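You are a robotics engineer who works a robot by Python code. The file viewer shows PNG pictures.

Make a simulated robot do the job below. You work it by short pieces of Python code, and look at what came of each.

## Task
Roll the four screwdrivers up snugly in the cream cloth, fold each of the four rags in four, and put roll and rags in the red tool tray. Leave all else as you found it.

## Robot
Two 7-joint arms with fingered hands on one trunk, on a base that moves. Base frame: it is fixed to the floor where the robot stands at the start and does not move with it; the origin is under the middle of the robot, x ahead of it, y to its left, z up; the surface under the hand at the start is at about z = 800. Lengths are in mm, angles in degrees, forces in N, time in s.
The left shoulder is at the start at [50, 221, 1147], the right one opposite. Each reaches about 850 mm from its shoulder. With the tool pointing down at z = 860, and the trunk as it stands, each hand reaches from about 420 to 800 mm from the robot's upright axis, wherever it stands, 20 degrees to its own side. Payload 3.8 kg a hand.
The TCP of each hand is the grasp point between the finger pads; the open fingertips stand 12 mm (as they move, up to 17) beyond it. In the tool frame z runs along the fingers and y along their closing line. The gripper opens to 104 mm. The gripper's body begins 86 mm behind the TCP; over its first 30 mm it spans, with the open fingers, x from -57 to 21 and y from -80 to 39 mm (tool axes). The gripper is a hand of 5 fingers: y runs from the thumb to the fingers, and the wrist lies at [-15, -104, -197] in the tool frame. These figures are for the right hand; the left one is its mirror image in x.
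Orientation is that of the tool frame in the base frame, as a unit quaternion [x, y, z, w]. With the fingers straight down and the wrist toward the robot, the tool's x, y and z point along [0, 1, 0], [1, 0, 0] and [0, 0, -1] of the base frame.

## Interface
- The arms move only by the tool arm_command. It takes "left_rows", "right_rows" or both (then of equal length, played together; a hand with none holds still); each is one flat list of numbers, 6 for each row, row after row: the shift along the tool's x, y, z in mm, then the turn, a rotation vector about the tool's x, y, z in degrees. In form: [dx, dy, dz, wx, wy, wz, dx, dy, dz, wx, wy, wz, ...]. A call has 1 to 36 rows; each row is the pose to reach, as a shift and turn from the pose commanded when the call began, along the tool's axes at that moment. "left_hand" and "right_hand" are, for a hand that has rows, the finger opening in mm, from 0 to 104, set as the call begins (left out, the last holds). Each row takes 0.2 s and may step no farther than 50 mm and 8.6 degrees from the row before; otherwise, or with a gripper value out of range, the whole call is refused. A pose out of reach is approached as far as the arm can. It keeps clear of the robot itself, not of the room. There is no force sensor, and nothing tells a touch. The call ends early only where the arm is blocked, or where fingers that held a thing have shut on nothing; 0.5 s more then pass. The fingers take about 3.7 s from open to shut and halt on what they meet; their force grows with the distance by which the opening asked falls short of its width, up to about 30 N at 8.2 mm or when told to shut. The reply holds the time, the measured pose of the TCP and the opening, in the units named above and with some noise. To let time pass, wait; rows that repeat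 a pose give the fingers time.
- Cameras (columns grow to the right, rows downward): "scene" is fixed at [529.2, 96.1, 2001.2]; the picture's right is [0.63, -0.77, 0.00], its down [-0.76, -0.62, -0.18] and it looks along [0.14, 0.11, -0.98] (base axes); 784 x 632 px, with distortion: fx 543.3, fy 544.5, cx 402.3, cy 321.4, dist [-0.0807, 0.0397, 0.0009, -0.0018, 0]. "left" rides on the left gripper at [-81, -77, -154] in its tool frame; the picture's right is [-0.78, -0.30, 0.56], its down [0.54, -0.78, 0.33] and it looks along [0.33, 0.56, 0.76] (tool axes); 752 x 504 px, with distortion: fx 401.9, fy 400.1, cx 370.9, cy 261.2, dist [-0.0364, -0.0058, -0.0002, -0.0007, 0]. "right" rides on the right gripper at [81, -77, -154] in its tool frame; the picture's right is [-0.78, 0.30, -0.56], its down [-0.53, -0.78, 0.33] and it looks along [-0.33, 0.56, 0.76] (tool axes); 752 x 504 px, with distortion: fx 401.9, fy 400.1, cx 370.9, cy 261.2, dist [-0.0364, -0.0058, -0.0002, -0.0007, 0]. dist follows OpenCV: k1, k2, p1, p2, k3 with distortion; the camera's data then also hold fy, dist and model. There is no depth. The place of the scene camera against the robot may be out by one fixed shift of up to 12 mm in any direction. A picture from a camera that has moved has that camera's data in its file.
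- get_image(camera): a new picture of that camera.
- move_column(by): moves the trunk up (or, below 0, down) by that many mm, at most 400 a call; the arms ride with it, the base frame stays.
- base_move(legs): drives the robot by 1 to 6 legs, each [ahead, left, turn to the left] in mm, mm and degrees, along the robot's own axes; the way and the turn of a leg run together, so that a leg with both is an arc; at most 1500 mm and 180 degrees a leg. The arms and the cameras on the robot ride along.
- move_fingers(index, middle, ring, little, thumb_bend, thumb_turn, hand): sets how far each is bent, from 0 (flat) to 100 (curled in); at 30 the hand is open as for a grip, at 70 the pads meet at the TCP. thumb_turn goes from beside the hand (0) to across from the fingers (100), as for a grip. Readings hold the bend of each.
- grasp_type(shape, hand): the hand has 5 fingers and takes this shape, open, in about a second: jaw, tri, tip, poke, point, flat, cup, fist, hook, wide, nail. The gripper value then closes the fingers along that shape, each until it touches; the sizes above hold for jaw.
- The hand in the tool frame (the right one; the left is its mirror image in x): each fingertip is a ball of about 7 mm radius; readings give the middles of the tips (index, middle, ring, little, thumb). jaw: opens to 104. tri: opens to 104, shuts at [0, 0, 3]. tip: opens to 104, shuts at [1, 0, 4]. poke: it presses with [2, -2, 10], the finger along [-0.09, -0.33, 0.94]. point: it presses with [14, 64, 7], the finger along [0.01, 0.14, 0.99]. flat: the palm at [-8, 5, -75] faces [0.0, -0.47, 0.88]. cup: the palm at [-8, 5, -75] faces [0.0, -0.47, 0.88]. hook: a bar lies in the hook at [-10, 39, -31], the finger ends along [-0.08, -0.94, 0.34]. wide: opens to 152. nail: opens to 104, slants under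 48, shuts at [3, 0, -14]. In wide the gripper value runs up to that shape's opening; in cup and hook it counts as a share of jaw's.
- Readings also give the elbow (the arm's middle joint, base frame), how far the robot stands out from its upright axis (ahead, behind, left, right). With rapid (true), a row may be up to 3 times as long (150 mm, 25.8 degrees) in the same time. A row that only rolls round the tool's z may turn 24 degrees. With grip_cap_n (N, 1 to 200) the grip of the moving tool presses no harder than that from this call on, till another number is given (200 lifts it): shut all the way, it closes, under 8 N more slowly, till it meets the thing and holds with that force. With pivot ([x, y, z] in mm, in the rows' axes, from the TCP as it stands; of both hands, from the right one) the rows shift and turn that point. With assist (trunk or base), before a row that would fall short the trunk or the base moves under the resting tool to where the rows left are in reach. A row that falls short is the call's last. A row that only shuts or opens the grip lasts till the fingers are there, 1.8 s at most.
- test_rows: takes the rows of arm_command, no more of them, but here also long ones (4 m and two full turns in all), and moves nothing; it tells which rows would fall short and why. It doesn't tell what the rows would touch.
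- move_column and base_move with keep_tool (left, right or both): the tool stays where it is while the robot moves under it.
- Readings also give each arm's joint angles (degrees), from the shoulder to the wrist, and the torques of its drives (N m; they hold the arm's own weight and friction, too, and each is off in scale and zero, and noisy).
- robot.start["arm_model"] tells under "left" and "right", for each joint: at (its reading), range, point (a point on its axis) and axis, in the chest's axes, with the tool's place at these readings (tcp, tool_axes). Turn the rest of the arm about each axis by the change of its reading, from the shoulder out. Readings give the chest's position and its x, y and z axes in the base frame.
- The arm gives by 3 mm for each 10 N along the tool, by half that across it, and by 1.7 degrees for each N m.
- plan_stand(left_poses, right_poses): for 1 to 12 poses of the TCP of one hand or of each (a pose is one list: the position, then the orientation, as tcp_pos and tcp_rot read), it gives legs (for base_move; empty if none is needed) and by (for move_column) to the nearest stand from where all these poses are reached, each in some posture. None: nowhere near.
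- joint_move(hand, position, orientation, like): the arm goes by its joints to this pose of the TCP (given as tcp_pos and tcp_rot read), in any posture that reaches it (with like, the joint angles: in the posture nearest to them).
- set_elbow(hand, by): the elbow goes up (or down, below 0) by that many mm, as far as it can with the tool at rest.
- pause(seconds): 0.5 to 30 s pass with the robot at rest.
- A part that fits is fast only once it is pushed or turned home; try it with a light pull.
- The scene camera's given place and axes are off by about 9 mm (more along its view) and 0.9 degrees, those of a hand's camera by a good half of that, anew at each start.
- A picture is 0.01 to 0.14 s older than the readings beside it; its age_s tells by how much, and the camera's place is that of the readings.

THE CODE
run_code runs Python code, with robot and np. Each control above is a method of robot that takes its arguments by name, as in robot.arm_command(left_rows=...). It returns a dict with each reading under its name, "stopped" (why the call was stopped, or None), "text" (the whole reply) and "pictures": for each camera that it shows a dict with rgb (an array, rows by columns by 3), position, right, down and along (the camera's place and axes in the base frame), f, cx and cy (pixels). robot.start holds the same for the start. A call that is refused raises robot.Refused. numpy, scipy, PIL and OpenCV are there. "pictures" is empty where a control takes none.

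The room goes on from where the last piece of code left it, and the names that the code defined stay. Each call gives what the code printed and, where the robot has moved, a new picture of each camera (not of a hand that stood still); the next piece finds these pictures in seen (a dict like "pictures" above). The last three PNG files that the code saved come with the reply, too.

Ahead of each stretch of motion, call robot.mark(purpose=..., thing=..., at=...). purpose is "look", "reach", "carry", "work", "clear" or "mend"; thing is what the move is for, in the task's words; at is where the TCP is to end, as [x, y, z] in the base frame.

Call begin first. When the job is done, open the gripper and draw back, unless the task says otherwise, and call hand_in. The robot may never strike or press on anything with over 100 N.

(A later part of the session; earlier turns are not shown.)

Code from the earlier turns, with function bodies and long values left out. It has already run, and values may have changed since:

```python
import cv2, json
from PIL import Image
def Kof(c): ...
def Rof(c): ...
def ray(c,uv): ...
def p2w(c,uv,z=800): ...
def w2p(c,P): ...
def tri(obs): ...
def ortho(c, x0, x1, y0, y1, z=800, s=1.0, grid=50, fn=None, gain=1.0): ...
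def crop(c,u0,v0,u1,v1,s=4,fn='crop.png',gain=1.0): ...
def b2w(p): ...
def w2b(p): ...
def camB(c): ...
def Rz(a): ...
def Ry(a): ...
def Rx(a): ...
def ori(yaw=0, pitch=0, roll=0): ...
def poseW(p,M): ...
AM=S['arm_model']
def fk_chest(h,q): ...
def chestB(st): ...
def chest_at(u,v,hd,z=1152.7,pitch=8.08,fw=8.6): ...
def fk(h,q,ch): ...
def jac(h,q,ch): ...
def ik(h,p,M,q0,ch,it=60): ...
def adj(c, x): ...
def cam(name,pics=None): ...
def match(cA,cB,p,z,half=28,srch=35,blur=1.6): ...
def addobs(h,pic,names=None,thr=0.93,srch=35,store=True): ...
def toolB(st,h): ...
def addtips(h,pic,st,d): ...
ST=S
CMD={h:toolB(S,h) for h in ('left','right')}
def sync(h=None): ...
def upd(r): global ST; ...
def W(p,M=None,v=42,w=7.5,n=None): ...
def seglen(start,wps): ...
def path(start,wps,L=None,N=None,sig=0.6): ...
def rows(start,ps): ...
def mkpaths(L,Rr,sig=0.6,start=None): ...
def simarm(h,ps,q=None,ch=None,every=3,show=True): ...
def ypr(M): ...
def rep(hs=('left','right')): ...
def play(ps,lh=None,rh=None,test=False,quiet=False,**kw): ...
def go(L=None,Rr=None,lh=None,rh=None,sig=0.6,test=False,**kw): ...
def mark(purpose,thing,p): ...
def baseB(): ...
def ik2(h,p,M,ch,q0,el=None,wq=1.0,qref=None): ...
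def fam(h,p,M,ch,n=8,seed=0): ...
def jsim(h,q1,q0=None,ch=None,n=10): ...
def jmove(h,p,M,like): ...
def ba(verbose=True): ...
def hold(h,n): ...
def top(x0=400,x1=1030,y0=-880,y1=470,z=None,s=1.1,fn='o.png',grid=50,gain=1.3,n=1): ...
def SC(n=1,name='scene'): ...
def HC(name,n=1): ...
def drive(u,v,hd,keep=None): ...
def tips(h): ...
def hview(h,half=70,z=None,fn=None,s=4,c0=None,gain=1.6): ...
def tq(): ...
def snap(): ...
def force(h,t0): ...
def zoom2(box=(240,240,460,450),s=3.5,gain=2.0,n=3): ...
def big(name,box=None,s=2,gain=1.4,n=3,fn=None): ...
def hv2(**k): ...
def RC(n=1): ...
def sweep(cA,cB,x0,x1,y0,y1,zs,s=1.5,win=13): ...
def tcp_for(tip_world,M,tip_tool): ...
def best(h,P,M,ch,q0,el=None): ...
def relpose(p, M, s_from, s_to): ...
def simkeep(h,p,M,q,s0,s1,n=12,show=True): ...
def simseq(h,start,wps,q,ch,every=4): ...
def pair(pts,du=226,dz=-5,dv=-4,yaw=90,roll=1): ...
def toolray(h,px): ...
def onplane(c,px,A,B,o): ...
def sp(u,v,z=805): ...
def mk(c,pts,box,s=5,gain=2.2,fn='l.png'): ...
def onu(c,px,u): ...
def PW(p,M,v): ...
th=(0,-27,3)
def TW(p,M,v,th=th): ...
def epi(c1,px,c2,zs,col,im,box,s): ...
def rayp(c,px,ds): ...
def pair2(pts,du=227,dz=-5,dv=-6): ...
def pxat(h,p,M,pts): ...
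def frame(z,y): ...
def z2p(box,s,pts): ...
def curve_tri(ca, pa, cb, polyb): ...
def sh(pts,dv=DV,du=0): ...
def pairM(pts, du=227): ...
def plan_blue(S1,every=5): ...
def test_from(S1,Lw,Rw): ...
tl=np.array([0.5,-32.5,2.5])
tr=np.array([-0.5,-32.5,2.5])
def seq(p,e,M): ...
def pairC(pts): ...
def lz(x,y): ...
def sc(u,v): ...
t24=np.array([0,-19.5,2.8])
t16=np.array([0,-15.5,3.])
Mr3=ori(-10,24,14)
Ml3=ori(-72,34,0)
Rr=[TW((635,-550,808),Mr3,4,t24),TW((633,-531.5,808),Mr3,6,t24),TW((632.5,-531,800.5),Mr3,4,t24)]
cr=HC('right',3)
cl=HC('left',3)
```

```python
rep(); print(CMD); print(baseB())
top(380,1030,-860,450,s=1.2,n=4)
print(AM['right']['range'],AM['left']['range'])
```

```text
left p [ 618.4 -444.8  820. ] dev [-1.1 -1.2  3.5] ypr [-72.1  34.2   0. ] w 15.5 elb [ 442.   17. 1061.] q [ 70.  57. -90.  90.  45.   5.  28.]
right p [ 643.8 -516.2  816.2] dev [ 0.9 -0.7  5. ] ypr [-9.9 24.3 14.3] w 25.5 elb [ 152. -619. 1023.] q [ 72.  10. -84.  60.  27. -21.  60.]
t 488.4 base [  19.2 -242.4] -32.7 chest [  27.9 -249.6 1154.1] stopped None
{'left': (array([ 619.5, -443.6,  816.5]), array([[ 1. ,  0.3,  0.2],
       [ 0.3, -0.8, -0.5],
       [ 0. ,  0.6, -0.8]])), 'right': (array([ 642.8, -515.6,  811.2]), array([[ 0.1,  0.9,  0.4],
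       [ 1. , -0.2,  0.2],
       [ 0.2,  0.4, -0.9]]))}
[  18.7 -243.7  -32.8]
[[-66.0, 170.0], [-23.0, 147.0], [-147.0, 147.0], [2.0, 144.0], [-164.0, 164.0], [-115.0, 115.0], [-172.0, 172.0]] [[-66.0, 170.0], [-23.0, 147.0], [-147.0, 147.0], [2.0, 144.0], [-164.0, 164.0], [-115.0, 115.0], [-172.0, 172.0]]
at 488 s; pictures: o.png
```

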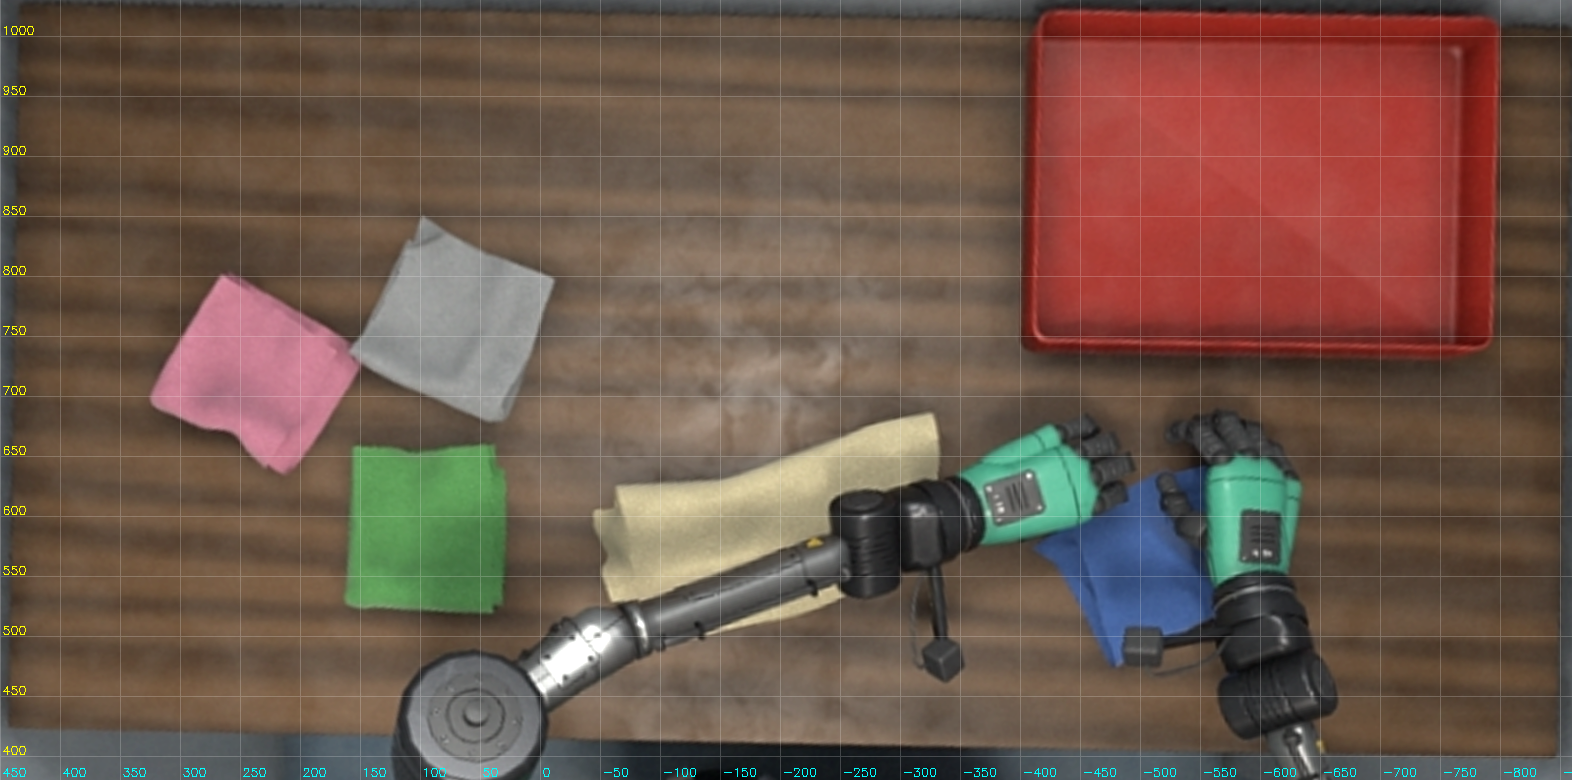

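```python
pl,Ml=CMD['left']; pr,Mr=CMD['right']
Lw=[W(pl+[0,0,35],Ml,v=18),W([600,-330,930],ori(-60,30,0))]
Rw=[W(pr+[0,0,38],Mr,v=18),W([690,-570,930],ori(-10,24,0))]
go(Lw,Rw,test=True)
```

```text
left 0 [ 619.5 -443.6  825. ] q [ 71.  57. -91.  91.  45.   5.  28.] err 0.1 0.0 elb [ 442.   19. 1065.] wr [ 573. -252.  930.]
left 3 [ 613.2 -407.3  876.5] q [ 69.  67. -82. 104.  45.  -5.  30.] err 0.1 0.0 elb [ 425.   65. 1085.] wr [ 555. -221.  986.]
left 6 [ 600. -330.  930.] q [ 60.  85. -69. 121.  40. -14.  41.] err 0.0 0.0 elb [ 379.  130. 1124.] wr [ 518. -159. 1049.]
right 0 [ 642.8 -515.6  820.5] q [ 72.  10. -84.  60.  28. -22.  60.] err 0.1 0.0 elb [ 151. -621. 1025.] wr [ 463. -547.  950.]
right 3 [ 657.9 -533.   875. ] q [ 80.  10. -86.  61.  34. -28.  56.] err 0.0 0.0 elb [ 163. -627. 1059.] wr [ 479. -550. 1008.]
right 6 [ 690. -570.  930.] q [ 88.   3. -87.  50.  41. -33.  47.] err 0.0 0.0 elb [ 190. -604. 1100.] wr [ 514. -554. 1068.]
7 rows: every row is in reach
left fingertips at the last pose, as now bent (base frame): [[692.0, -56.0, 934.0], [702.0, -42.0, 934.0], [709.0, -28.0, 938.0], [715.0, -13.0, 951.0], [674.0, -37.0, 921.0]]
right fingertips at the last pose, as now bent (base frame): [[884.0, -211.0, 934.0], [888.0, -228.0, 934.0], [893.0, -244.0, 938.0], [893.0, -260.0, 950.0], [850.0, -227.0, 919.0]]
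at 488 s; pictures: scene
```

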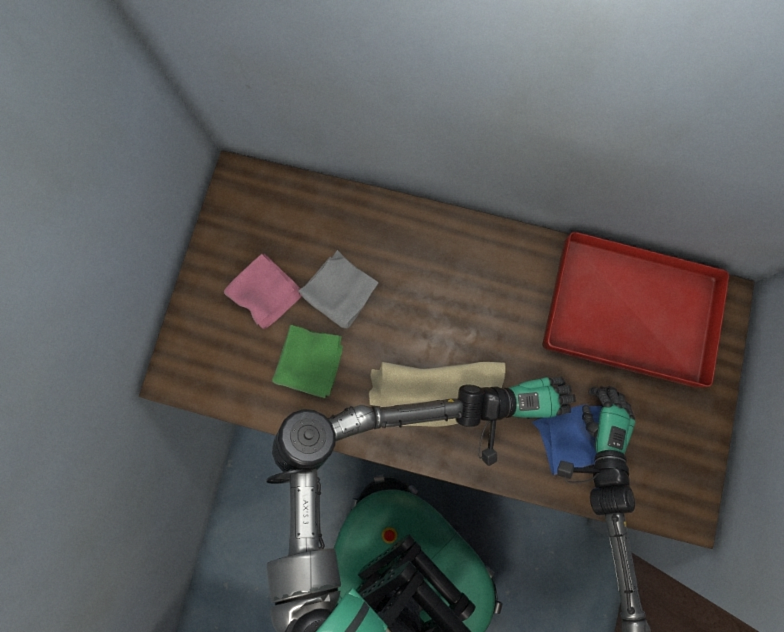

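```python
Lw=[W(pl+[0,0,35],Ml,v=18),W([600,-390,900],ori(-66,32,0))]
Rw=[W(pr+[0,0,38],Mr,v=18),W([645,-570,900],ori(-10,24,5))]
mark('clear','blue rag',[645,-570,900])
go(Lw,Rw)
top(420,720,-680,-340,s=3,n=6,gain=1.8)
big('left',s=1.6,gain=1.8); big('right',s=1.6,gain=1.8)
```

```text
left p [ 599.9 -389.6  900.6] dev [-0.1  0.4  0.6] ypr [-65.9  31.8   0.1] w 16.5 elb [ 411.   88. 1089.] q [ 62.  73. -73. 112.  40. -11.  35.]
right p [ 645.7 -570.3  900.5] dev [ 0.7 -0.3  0.5] ypr [-9.9 24.1  5.3] w 24.5 elb [ 150. -651. 1076.] q [ 83.  16. -86.  67.  35. -32.  55.]
t 489.9 base [  19.1 -242.3] -32.7 chest [  29.2 -249.8 1153.8] stopped None
at 490 s; pictures: scene, right, left, o.png, left.png, right.png
```

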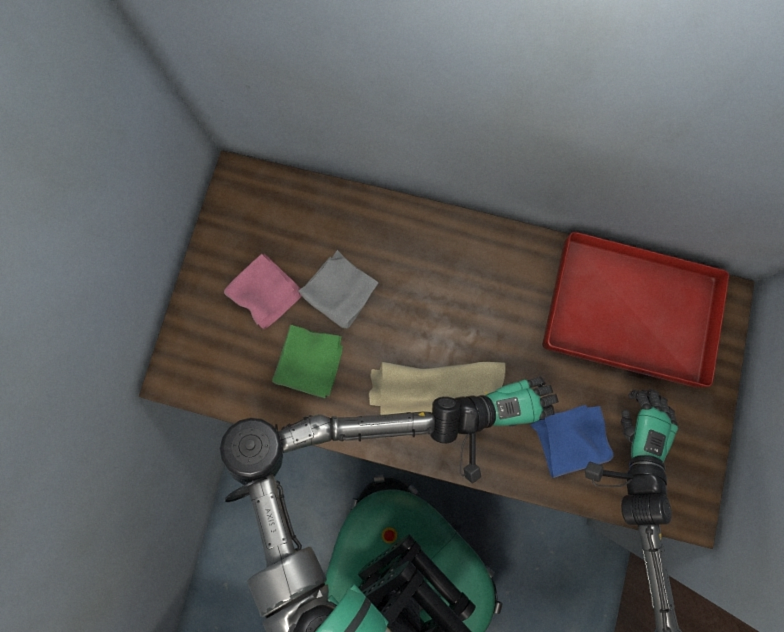

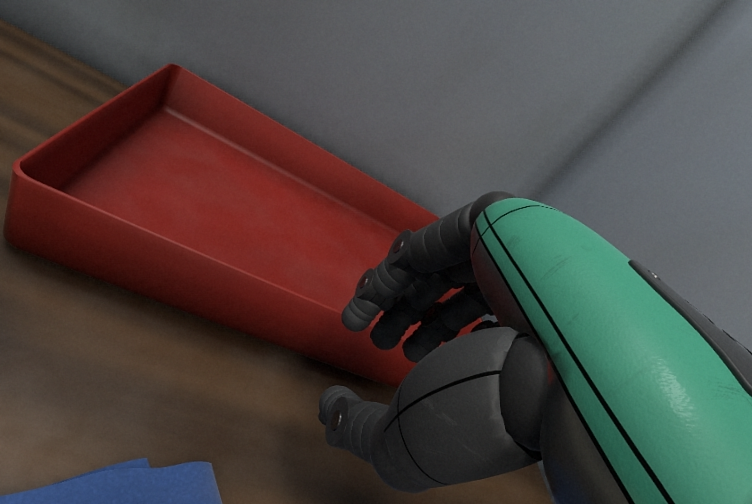

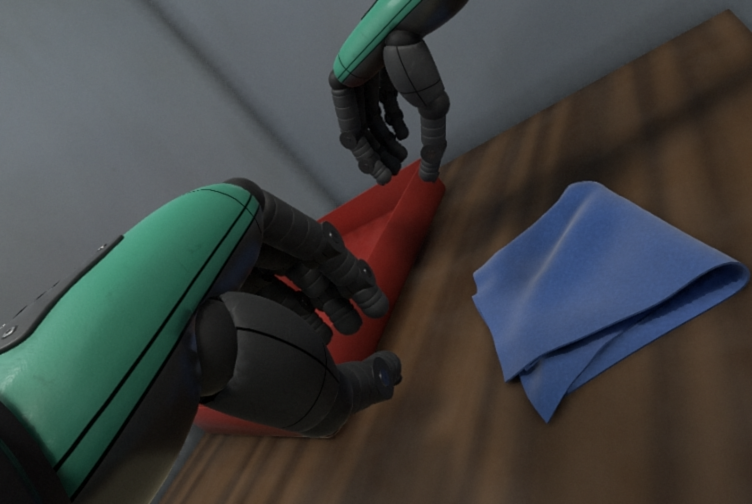

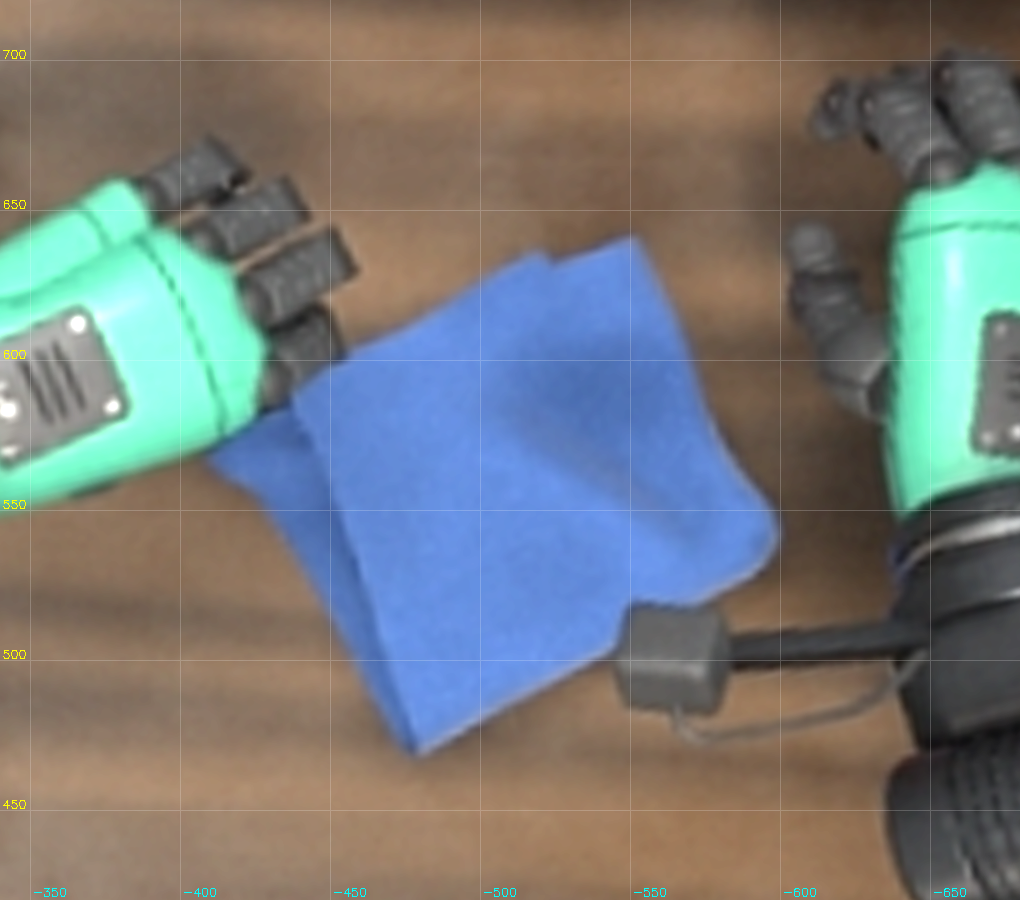

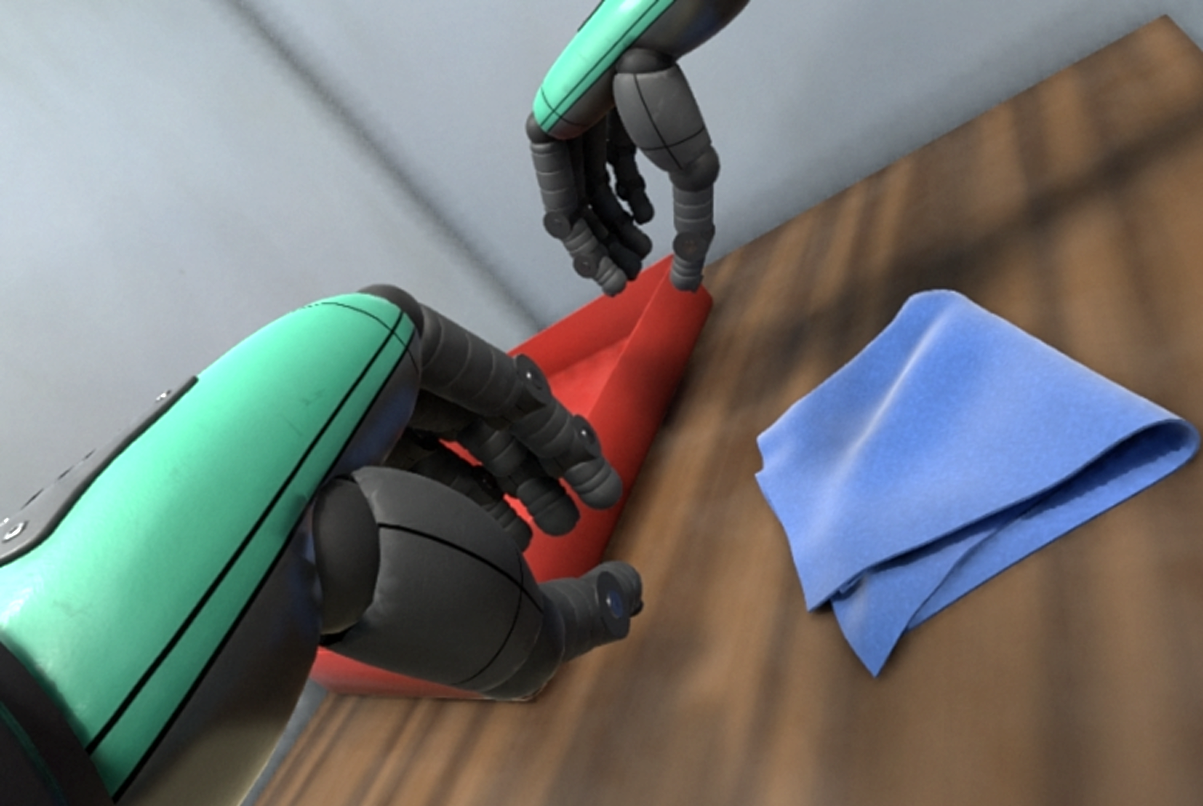

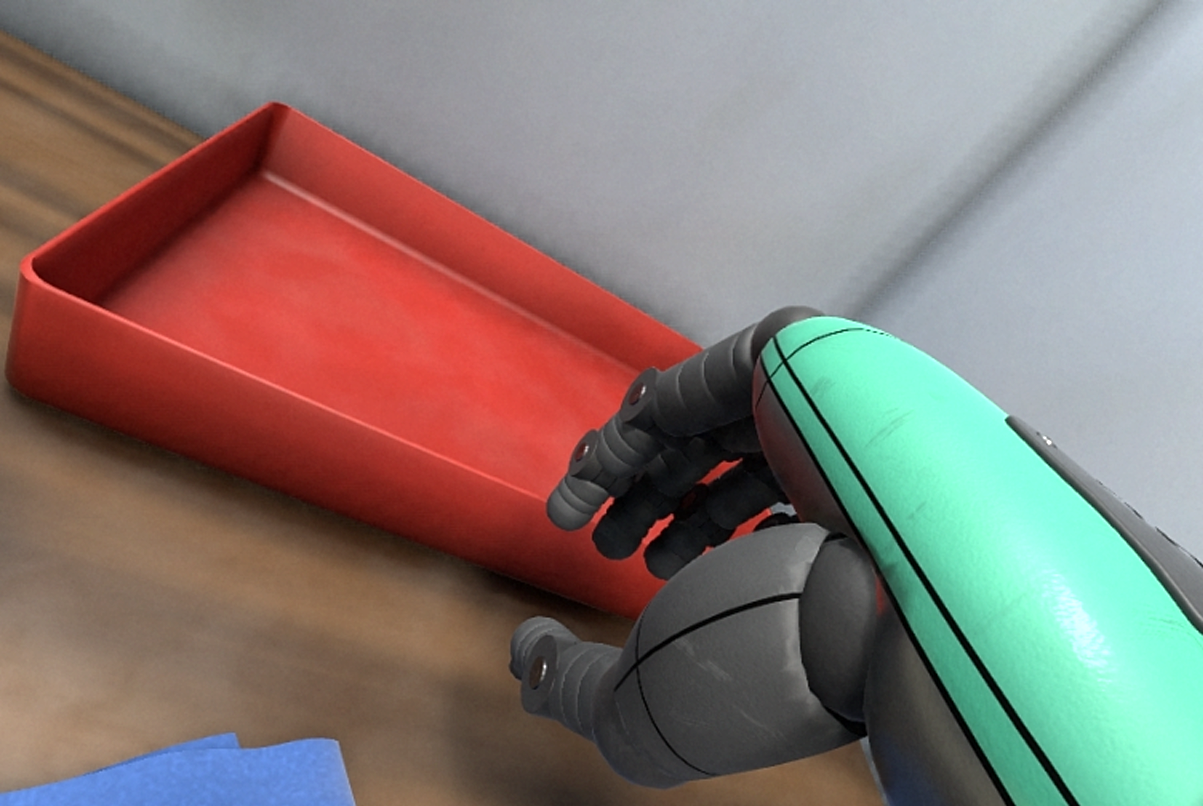

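```python
import os,glob
print(os.getcwd()); fs=sorted(glob.glob('/workdir/runs/start0/*'),key=os.path.getmtime); print(len(fs),fs[:20],fs[-20:])
c=cam('scene',robot.start['pictures']) if 'scene' in robot.start['pictures'] else None
ortho(c,380,1030,-860,450,z=800.5,s=1.2,fn='o.png',gain=1.3)
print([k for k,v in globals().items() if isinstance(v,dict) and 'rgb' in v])
```

```text
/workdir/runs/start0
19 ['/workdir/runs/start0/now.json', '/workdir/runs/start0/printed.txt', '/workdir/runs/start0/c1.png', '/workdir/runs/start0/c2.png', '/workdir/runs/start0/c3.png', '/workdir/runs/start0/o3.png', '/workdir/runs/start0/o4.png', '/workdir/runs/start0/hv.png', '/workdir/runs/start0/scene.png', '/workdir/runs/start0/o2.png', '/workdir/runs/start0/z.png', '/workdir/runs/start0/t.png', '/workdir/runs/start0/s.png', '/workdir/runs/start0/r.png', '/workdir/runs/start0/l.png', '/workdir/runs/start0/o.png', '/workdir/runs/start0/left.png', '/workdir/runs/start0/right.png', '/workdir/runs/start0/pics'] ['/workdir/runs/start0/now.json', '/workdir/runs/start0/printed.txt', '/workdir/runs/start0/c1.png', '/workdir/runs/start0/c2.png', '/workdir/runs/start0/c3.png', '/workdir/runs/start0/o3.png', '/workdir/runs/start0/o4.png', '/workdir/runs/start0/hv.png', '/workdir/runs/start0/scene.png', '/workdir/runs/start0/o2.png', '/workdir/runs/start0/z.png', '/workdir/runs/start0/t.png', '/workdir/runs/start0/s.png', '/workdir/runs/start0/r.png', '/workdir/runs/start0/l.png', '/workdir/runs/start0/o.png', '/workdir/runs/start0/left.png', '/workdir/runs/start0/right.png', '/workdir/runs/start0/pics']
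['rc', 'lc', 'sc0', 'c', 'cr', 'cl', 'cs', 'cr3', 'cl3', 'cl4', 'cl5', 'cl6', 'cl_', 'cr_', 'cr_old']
at 490 s; pictures: o.png
```

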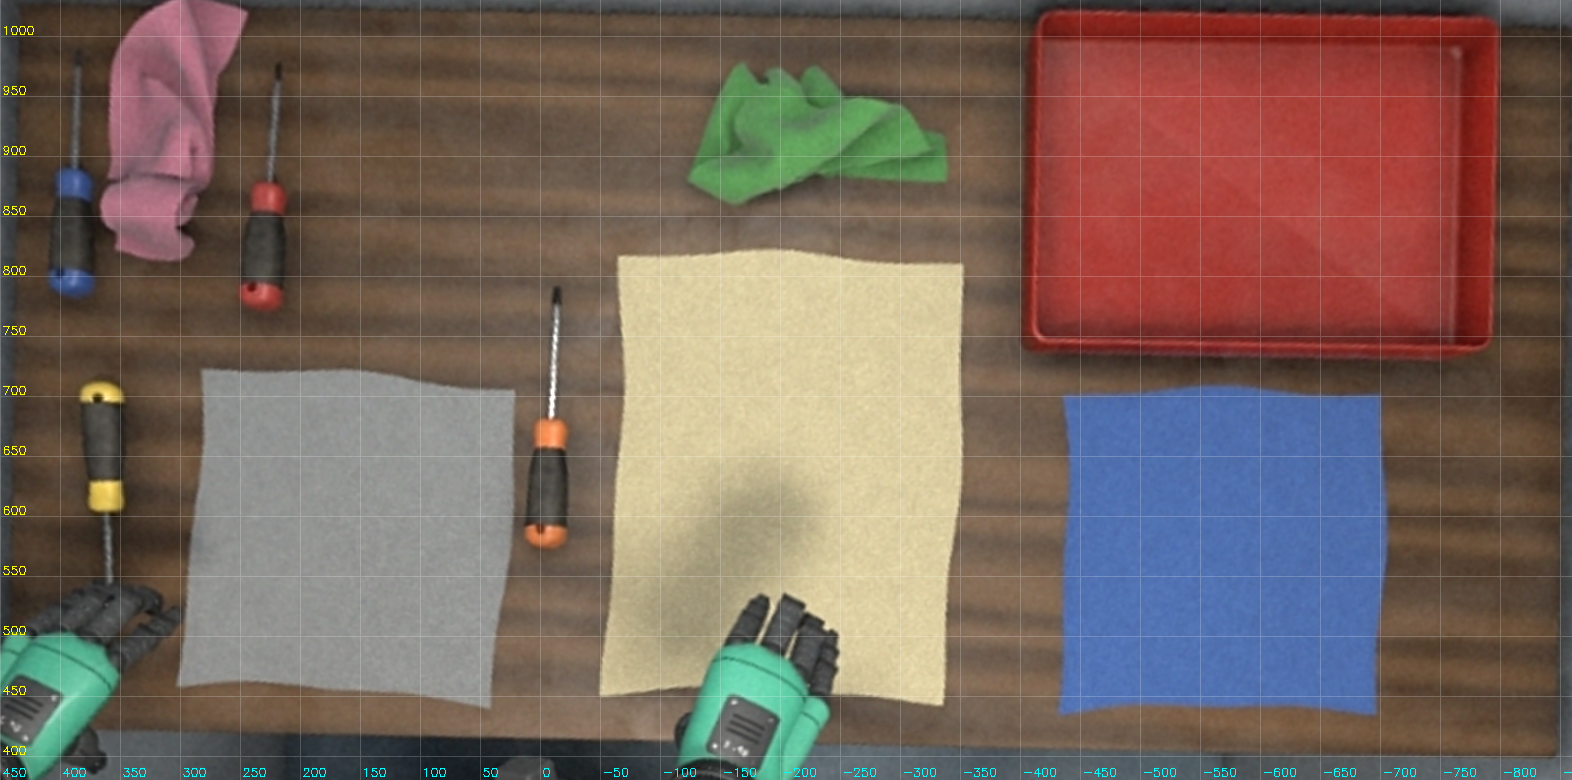

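```python
fs=sorted(glob.glob('/workdir/runs/start0/pics/*'),key=os.path.getmtime); print(len(fs)); print([os.path.basename(f) for f in fs if 'scene' in f][:120])
```

```text
3012
['220_scene.json', '001_scene.png', '576_scene.json', '1323_scene.json', '558_scene.png', '1355_scene.json', '374_scene.json', '321_scene.png', '486_scene.json', '336_scene.png', '946_scene.json', '511_scene.json', '297_scene.json', '351_scene.json', '577_scene.json', '1087_scene.json', '479_scene.png', '1090_scene.png', '557_scene.json', '1128_scene.json', '1054_scene.json', '812_scene.json', '789_scene.png', '1384_scene.json', '015_scene.json', '505_scene.png', '175_scene.json', '131_scene.png', '694_scene.png', '911_scene.json', '571_scene.png', '577_scene.png', '970_scene.png', '867_scene.png', '696_scene.json', '1266_scene.png', '918_scene.png', '464_scene.png', '735_scene.png', '1311_scene.json', '684_scene.png', '129_scene.json', '312_scene.json', '553_scene.json', '1365_scene.png', '155_scene.json', '411_scene.json', '868_scene.png', '758_scene.json', '061_scene.json', '545_scene.json', '657_scene.json', '1167_scene.png', '602_scene.json', '054_scene.json', '331_scene.png', '1076_scene.png', '057_scene.png', '1376_scene.json', '092_scene.png', '561_scene.png', '715_scene.png', '128_scene.png', '022_scene.json', '371_scene.png', '923_scene.png', '1096_scene.png', '1109_scene.json', '1134_scene.json', '345_scene.png', '1078_scene.json', '767_scene.json', '634_scene.json', '1060_scene.png', '1002_scene.png', '327_scene.json', '561_scene.json', '071_scene.png', '463_scene.png', '813_scene.png', '1151_scene.json', '1006_scene.json', '380_scene.png', '1342_scene.json', '551_scene.json', '505_scene.json', '948_scene.json', '1109_scene.png', '398_scene.json', '380_scene.json', '932_scene.png',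 '1035_scene.png', '1010_scene.png', '1107_scene.png', '330_scene.png', '376_scene.png', '549_scene.json', '1184_scene.png', '320_scene.json', '489_scene.json', '802_scene.json', '1087_scene.png', '587_scene.json', '965_scene.json', '1398_scene.png', '281_scene.json', '359_scene.png', '084_scene.png', '992_scene.json', '1321_scene.json', '1355_scene.png', '777_scene.json', '913_scene.json', '429_scene.png', '107_scene.json', '723_scene.png', '1376_scene.png', '869_scene.png', '1220_scene.png', '432_scene.json']
at 490 s; pictures: none, as the robot has not moved
```

```python
sf=sorted([f for f in fs if f.endswith('_scene.png')],key=lambda f:int(os.path.basename(f).split('_')[0]))
ids=[int(os.path.basename(f).split('_')[0]) for f in sf]
sel=[f for f,i in zip(sf,ids) if 80<i<480][::7][:30]
ims=[]
for f in sel:
    im=np.array(Image.open(f).convert('RGB'))[250:470,330:580].copy(); cv2.putText(im,os.path.basename(f)[:4],(2,14),0,0.5,(255,255,0),1); ims.append(im)
while len(ims)%6: ims.append(np.zeros_like(ims[0]))
Image.fromarray(np.vstack([np.hstack(ims[i:i+6]) for i in range(0,len(ims),6)])).save('t.png')
```

```text
at 490 s; pictures: t.png
```

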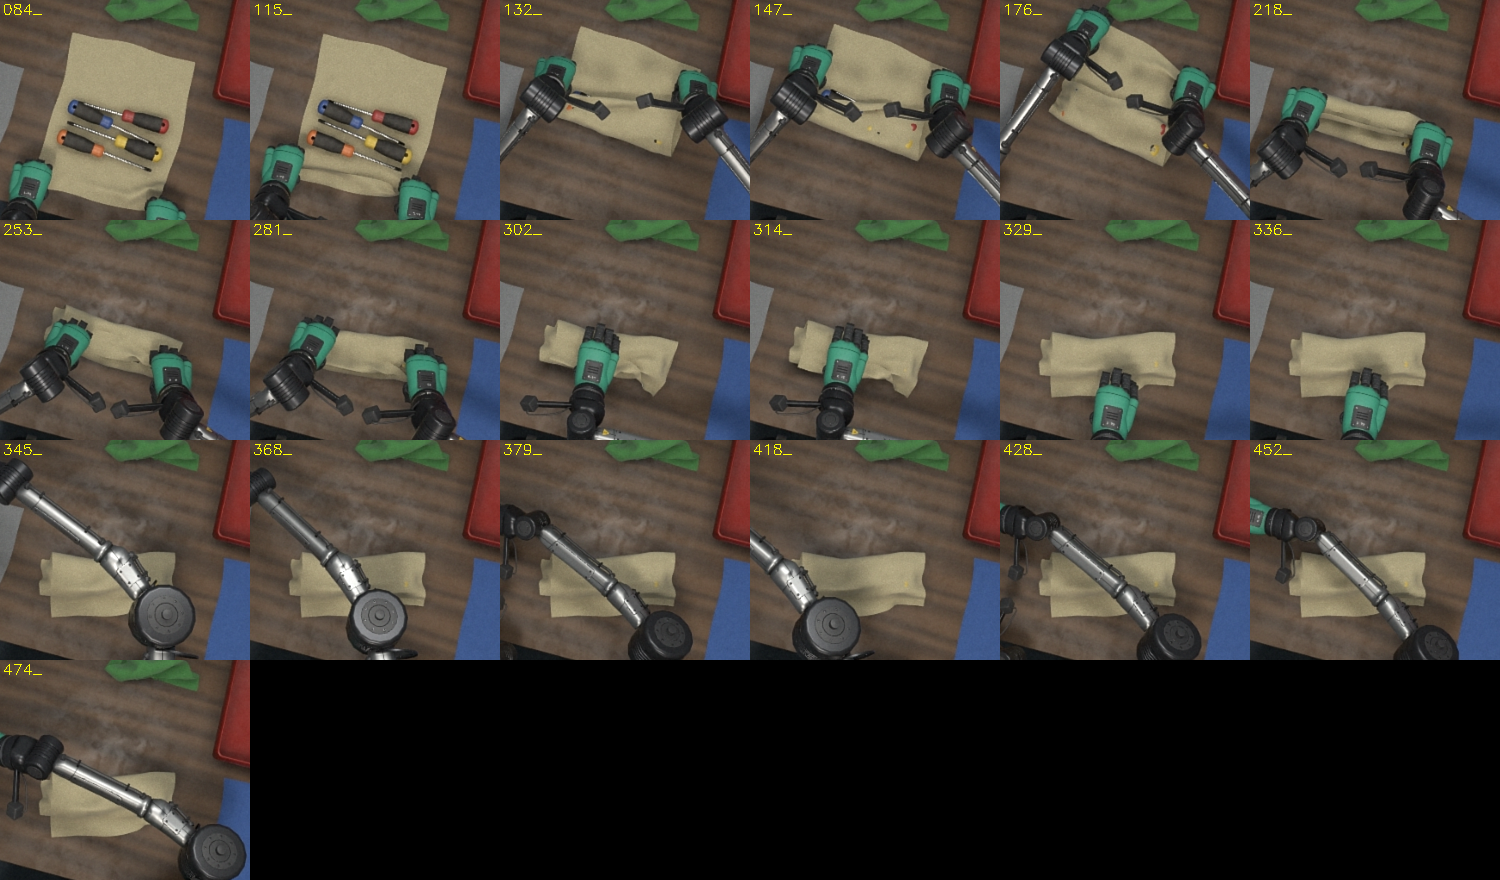

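```python
print(ST['text'])
def ps_(L=(),Rr=()):
    a={}
    if L: a['left_poses']=[poseW(np.array(p,float),M) for p,M in L]
    if Rr: a['right_poses']=[poseW(np.array(p,float),M) for p,M in Rr]
    r=robot.plan_stand(**a); print(r['text'])
ps_([((590,-115,815),ori(0,25,0)),((825,-490,840),ori(-12,25,0))],[((622,-275,815),ori(24,25,0)),((825,-650,840),ori(12,25,0))])
ps_([((965,-480,945),ori(-15,45,0))],[((965,-650,945),ori(0,45,0))])
big('scene',box=(230,380,620,632),s=3,gain=2.2)
```

```text
time_s: 489.9
left_tcp_pos: [708.7, -97.1, 900.6]
left_tcp_rot: [0.874, 0.401, 0.115, 0.249]
left_gripper_width: 16.5
left_shape: jaw
left_bend: [64.0, 64.0, 64.0, 64.0, 64.0, 100.0]
left_fingertips: [[-6.3, 15.2, 4.4], [10.5, 14.8, 3.0], [27.5, 14.9, 0.2], [42.9, 18.3, -13.4], [0.2, -16.1, 2.5]]
left_joint angles: [62.0, 72.6, -72.6, 112.1, 40.3, -11.2, 35.2]
left_joint torques: [11.03, 5.58, 10.88, 1.06, -0.01, 1.05, -0.19]
left_elbow: [334.0, 254.9, 1088.9]
right_tcp_pos: [827.1, -241.1, 900.5]
right_tcp_rot: [0.585, 0.782, 0.193, 0.091]
right_gripper_width: 24.5
right_shape: jaw
right_bend: [61.0, 61.0, 60.0, 61.0, 61.0, 100.0]
right_fingertips: [[5.9, 19.6, 3.9], [-10.1, 18.6, 3.5], [-27.7, 20.2, 0.6], [-43.0, 21.6, -11.9], [-0.1, -20.1, 3.3]]
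right_joint angles: [83.1, 15.6, -86.4, 67.2, 34.9, -32.2, 54.9]
right_joint torques: [16.07, -1.14, 7.19, 1.5, -0.6, 0.64, 0.11]
right_elbow: [413.1, -525.0, 1076.0]
left joints allow a turn about the tool's z of: [0.0, -160.0]
right joints allow a turn about the tool's z of: [80.0, -10.0]
trunk travel left (down, up): [-226.0, 230.0]
robot x, y, heading: [120.5, -211.1, -7.5]
stands out: [750.0, 380.0, 560.0, 340.0]
chest position: [132.8, -213.6, 1153.8]
chest axes: [[0.9815, -0.1317, -0.139], [0.133, 0.9911, 0.0], [0.1378, -0.0185, 0.9903]]
legs: [[300.0, -75.0, 0.0], [0.0, 0.0, 15.0]]
by: 0.0
legs: [[300.0, 75.0, 0.0]]
by: -100.0
at 490 s; pictures: scene, scene.png
```

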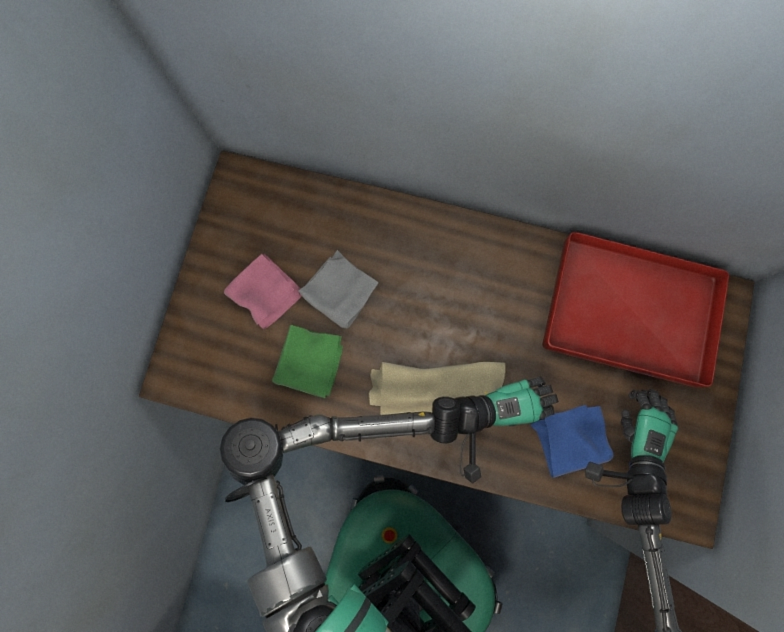

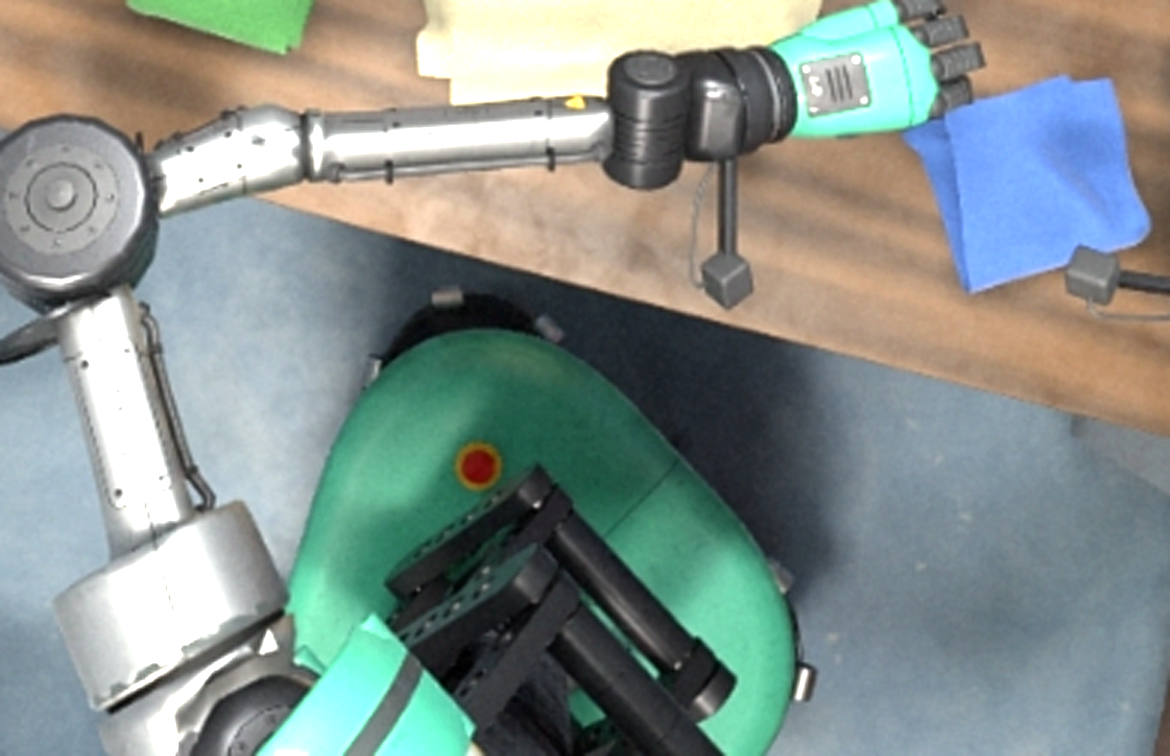

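```python
cs=HC('scene',4); b=baseB()
def loc(px,z):
    P=p2w(cs,np.array(px,float),z); return P.round(), (Rz(b[2]).T@(P-np.r_[b[:2],0])).round()
for nm,px,z in [('FL wheel',(379,476),100),('FL wheel2',(354,503),100),('FLw3',(413,489),100),('FR wheel',(501,607),100),('FRw2',(493,571),100),('front side',(456,533),250),('knee',(410,536),500),('knee',(410,536),400),('knee2',(414,562),700),('knee2',(414,562),600),('kneeR',(474,607),500)]:
    print(nm,*loc(px,z))
for px in [(626,553),(617,632),(590,520),(715,548),(780,632)]:
    print(px,p2w(cs,np.array(px,float),0).round())
print(chestB(ST)); print({k:v for k,v in robot.start.items() if k not in('pictures','arm_model','text')})
```

```text
FL wheel [ 308. -103.  100.] [166. 275. 100.]
FL wheel2 [202. -42. 100.] [ 44. 268. 100.]
FLw3 [ 293. -225.  100.] [219. 164. 100.]
FR wheel [ -10. -596.  100.] [ 165. -312.  100.]
FRw2 [  96. -545.  100.] [ 227. -212.  100.]
front side [ 213. -377.  250.] [235.  -7. 250.]
knee [ 222. -227.  500.] [160. 124. 500.]
knee [ 202. -233.  400.] [147. 108. 400.]
knee2 [ 208. -237.  700.] [154. 108. 700.]
knee2 [ 184. -245.  600.] [138.  88. 600.]
kneeR [  86. -430.  500.] [ 156. -121.  500.]
(626, 553) [  236. -1017.     0.]
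(617, 632) [  -30. -1034.     0.]
(590, 520) [ 319. -868.    0.]
(715, 548) [  322. -1331.     0.]
(780, 632) [   95. -1600.     0.]
(array([  29.2, -249.8, 1153.8]), array([[ 0.8,  0.5,  0.1],
       [-0.5,  0.8, -0.1],
       [-0.1,  0. ,  1. ]]))
{'stopped': None, 'time_s': 0.0, 'left_tcp_pos': [306.7, 447.3, 962.8], 'left_tcp_rot': [0.708, 0.707, 0.001, 0.002], 'left_gripper_width': 103.8, 'left_shape': 'jaw', 'left_bend': [30.0, 30.0, 30.0, 30.0, 30.0, 97.0], 'left_fingertips': [[-5.8, 57.3, 3.0], [11.3, 59.3, 3.7], [28.6, 59.8, -0.9], [42.8, 56.9, -19.5], [0.0, -58.9, 2.2]], 'left_joint angles': [-15.7, 33.5, 61.2, 136.8, 65.4, -99.6, -5.7], 'left_joint torques': [1.3, 11.48, 5.65, 2.37, 0.11, 0.81, -0.16], 'left_elbow': [-29.1, 403.9, 931.9], 'right_tcp_pos': [494.0, 61.0, 1028.4], 'right_tcp_rot': [0.708, 0.706, -0.004, -0.002], 'right_gripper_width': 103.8, 'right_shape': 'jaw', 'right_bend': [30.0, 30.0, 30.0, 30.0, 30.0, 97.0], 'right_fingertips': [[6.1, 58.1, 3.4], [-11.3, 59.5, 4.2], [-28.0, 59.1, -0.7], [-42.7, 56.2, -18.9], [-0.4, -59.2, 2.1]], 'right_joint angles': [103.5, 16.3, -82.4, 101.1, -119.6, 94.0, -98.1], 'right_joint torques': [13.29, -0.02, 7.35, -0.75, -0.9, -0.19, 0.09], 'right_elbow': [337.1, -275.1, 1178.1], 'trunk travel left (down, up)': [-225.0, 231.0], 'robot x, y, heading': [2.3, 2.0, -0.2], 'stands out': [570.0, 320.0, 510.0, 330.0], 'chest position': [10.9, -0.0, 1152.7], 'chest axes': [[0.9901, 0.0, -0.1406], [0.0, 1.0, -0.0001], [0.1406, 0.0001, 0.9901]]}
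at 490 s; pictures: none, as the robot has not moved
```

```python
print(tl,tr,t24,t16,th)
cl=HC('left',4); cs=HC('scene',6)
mk(cl,[],(450,160,752,440),s=4,gain=2.0,fn='l.png')
ortho(cs,480,880,-50,350,z=805,s=2.6,fn='o.png',gain=1.6);
```

```text
[  0.5 -32.5   2.5] [ -0.5 -32.5   2.5] [  0.  -19.5   2.8] [  0.  -15.5   3. ] (0, -27, 3)
at 490 s; pictures: l.png, o.png
```

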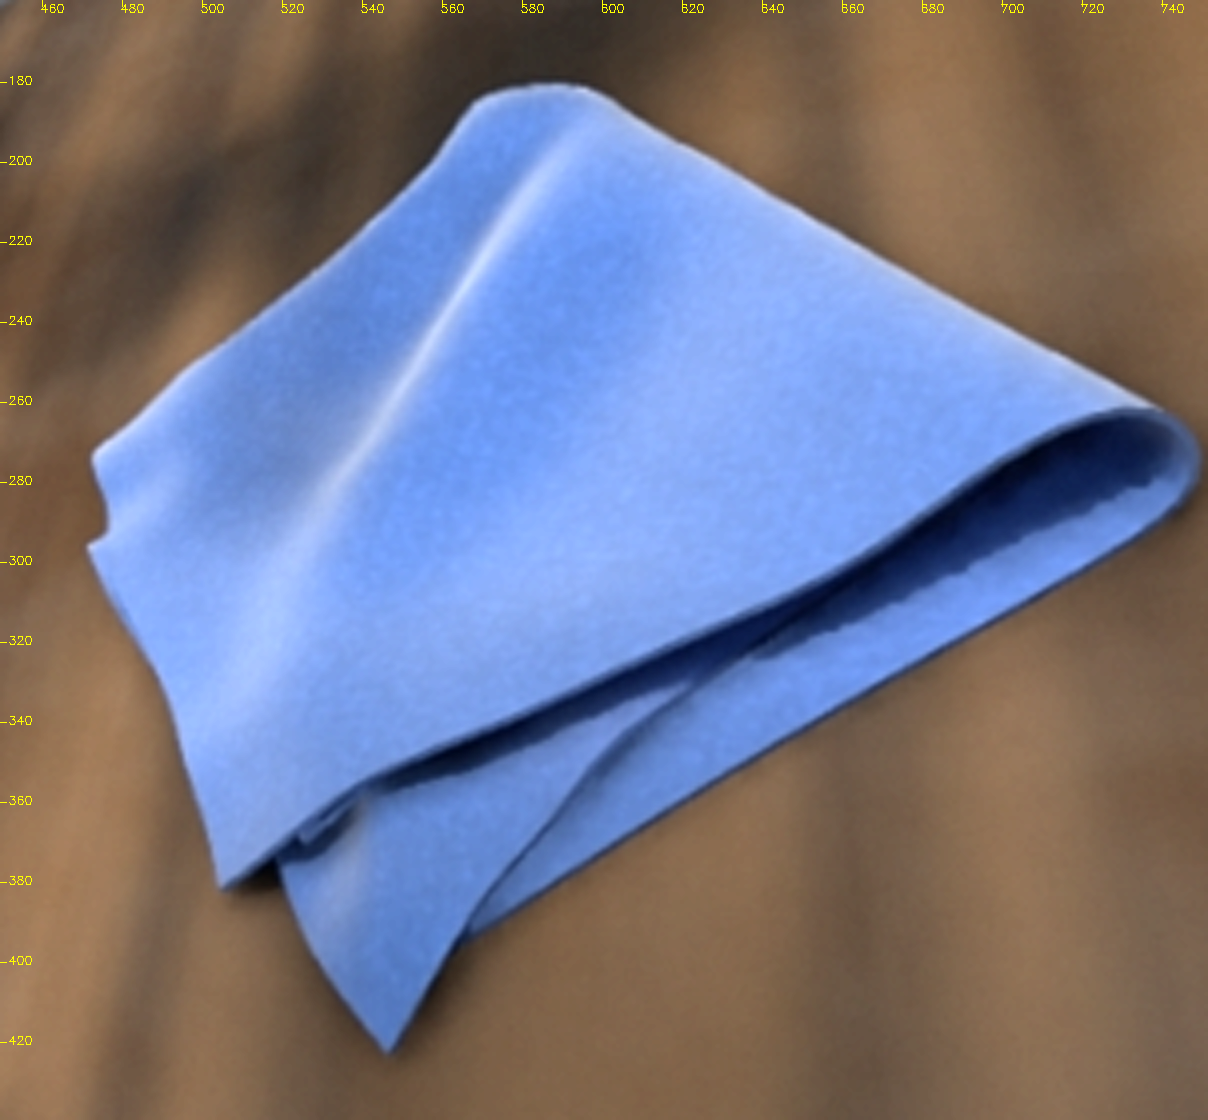

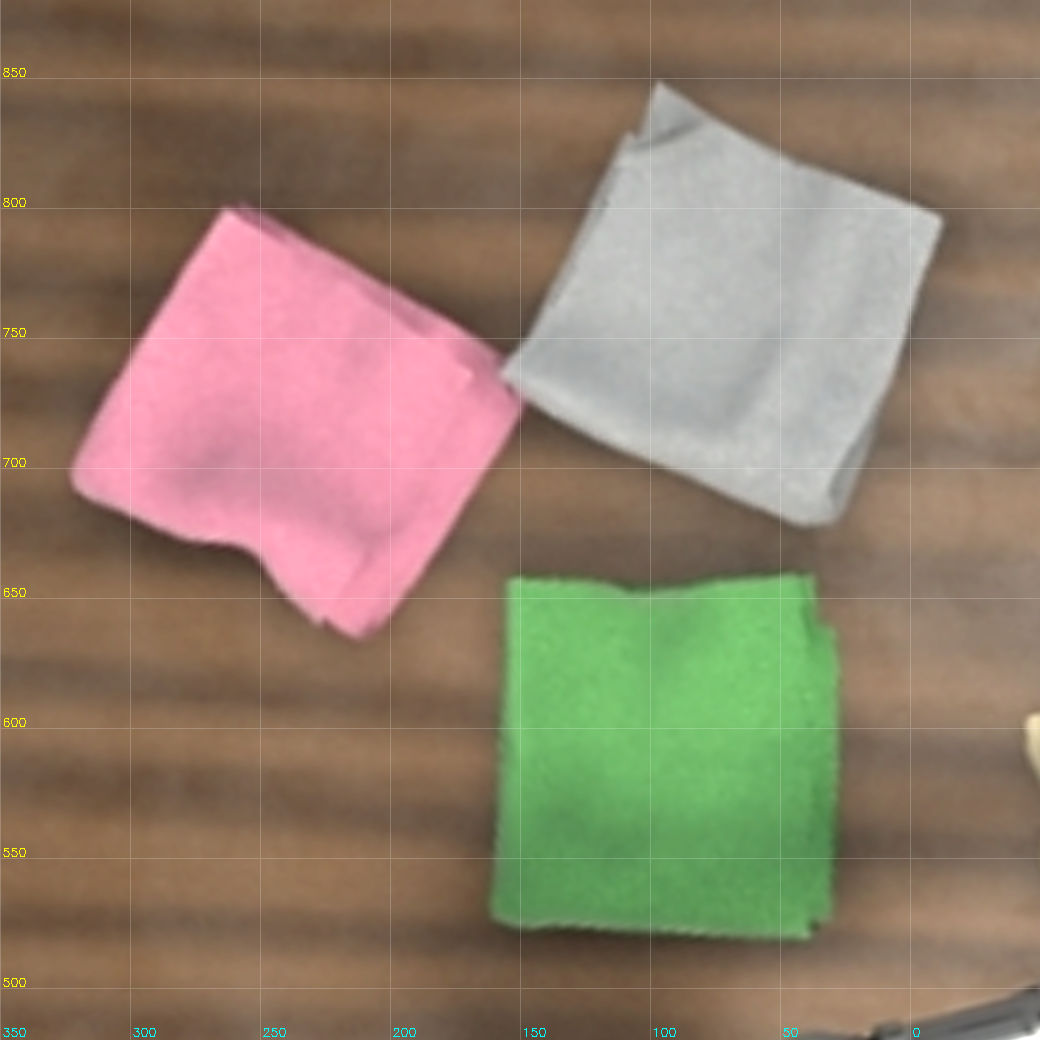

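```python
t36=np.array([0,-25.3,2.8])
def pk(nose,yaw,zt,pitch=6,back=12):
    M=ori(yaw,pitch,0); n=np.array([np.cos(np.radians(yaw)),np.sin(np.radians(yaw))])
    return tcp_for(np.r_[np.array(nose,float)-back*n,zt],M,t36),M
pB,MB=pk((497,-521),27.5,801); pG,MG=pk((522,98),-3,806)
print(pB,pG)
Lw=[W([570,-150,915],ori(-36,22,0),v=46),W([535,50,895],ori(-10,10,0),v=46),W(pG+[0,0,36],MG,v=36)]
Rw=[W([590,-545,895],ori(6,17,2)),W([520,-520,865],ori(22,9,0)),W(pB+[0,0,36],MB,v=36)]
go(Lw,Rw,test=True)
```

```text
[ 508.4 -515.1  806.4] [534.9  97.3 811.4]
left 0 [ 596.9 -365.1  901.6] q [ 56.  77. -67. 116.  34. -13.  42.] err 0.0 0.0 elb [ 397.  106. 1094.] wr [ 524. -188. 1017.]
left 3 [ 580.8 -236.3  909.6] q [ 45. 103. -63. 132.   1. -18.  89.] err 0.0 0.0 elb [ 329.  165. 1188.] wr [ 470.  -94. 1042.]
left 6 [ 562.1 -105.   910.4] q [ 53. 125. -78. 139.  -4. -18. 103.] err 0.0 0.0 elb [ 241.  182. 1254.] wr [ 429.   -9. 1062.]
left 9 [539.7  24.3 896.3] q [ 51. 138. -86. 137.  -0. -13. 107.] err 0.0 0.0 elb [ 186.  169. 1295.] wr [ 406.   72. 1069.]
left 12 [534.9  97.3 847.4] q [ 50. 134. -93. 128.   1. -14. 109.] err 0.0 0.0 elb [ 203.  175. 1281.] wr [ 411.  119. 1033.]
right 0 [ 639.3 -567.4  899.5] q [ 84.  17. -87.  69.  37. -32.  53.] err 0.0 0.0 elb [ 147. -655. 1079.] wr [ 463. -573. 1038.]
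right 3 [ 609.8 -554.   896.8] q [ 87.  21. -91.  75.  50. -31.  41.] err 0.0 0.0 elb [ 134. -673. 1094.] wr [ 446. -580. 1047.]
right 6 [ 574.2 -539.4  888.2] q [ 90.  25. -95.  81.  64. -31.  27.] err 0.0 0.0 elb [ 120. -687. 1107.] wr [ 427. -584. 1051.]
right 9 [ 529.1 -523.2  868.4] q [ 91.  29. -98.  87.  76. -32.  11.] err 0.0 0.0 elb [ 104. -699. 1112.] wr [ 406. -585. 1044.]
right 12 [ 508.4 -515.1  842.4] q [ 89.  29. -98.  86.  85. -34.  -3.] err 0.0 0.0 elb [ 105. -697. 1104.] wr [ 405. -586. 1028.]
13 rows: every row is in reach
left fingertips at the last pose, as now bent (base frame): [[459.0, 316.0, 846.0], [452.0, 332.0, 846.0], [446.0, 347.0, 850.0], [441.0, 362.0, 863.0], [428.0, 310.0, 843.0]]
right fingertips at the last pose, as now bent (base frame): [[687.0, -231.0, 841.0], [700.0, -241.0, 841.0], [714.0, -251.0, 844.0], [726.0, -259.0, 857.0], [668.0, -265.0, 838.0]]
at 490 s; pictures: scene
```

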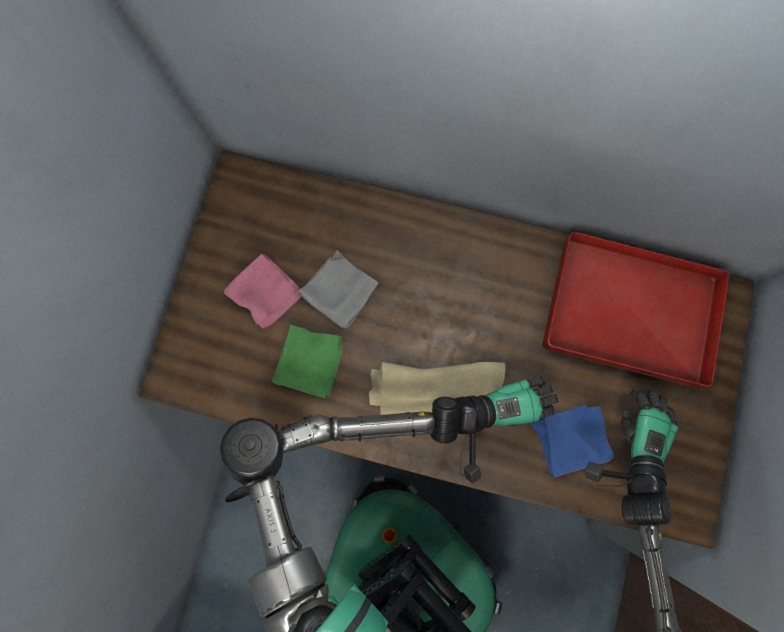

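```python
mark('reach','blue and green rags',pB+[0,0,36])
go(Lw,Rw,lh=36,rh=36)
cl=HC('left',3); cr=HC('right',3)
def under(h,z): 
    t=tips(h).copy(); t[:,2]=z; return t[[0,1,2,4]]
print(tips('left'),tips('right'))
mk(cl,under('left',802),(250,200,752,504),s=2.4,gain=1.8,fn='l.png'); mk(cr,under('right',797),(0,200,502,504),s=2.4,gain=1.8,fn='r.png');
```

```text
left p [534.4  96.8 848.1] dev [-0.5 -0.5  0.7] ypr [-3.2  5.9  0.1] w 36.5 elb [ 200.  177. 1280.] q [ 51. 134. -94. 128.   4. -14. 106.]
right p [ 508.8 -515.3  842.2] dev [ 0.4 -0.2 -0.2] ypr [27.3  6.2 -0.1] w 35.2 elb [ 103. -697. 1101.] q [ 88.  29. -97.  86.  84. -35.  -3.]
t 493.0 base [  19.2 -242.4] -32.7 chest [  29.1 -249.9 1154.2] stopped None
[[559.2  89.9 847. ]
 [559.8 106.7 846.3]
 [561.  122.1 851. ]
 [562.4 138.1 863.9]
 [508.8  98.2 842.2]] [[ 528.3 -499.1  841.2]
 [ 536.2 -512.8  841.1]
 [ 545.1 -527.5  844.3]
 [ 551.9 -541.4  856.4]
 [ 485.8 -526.6  837. ]]
at 493 s; pictures: scene, right, left, l.png, r.png
```

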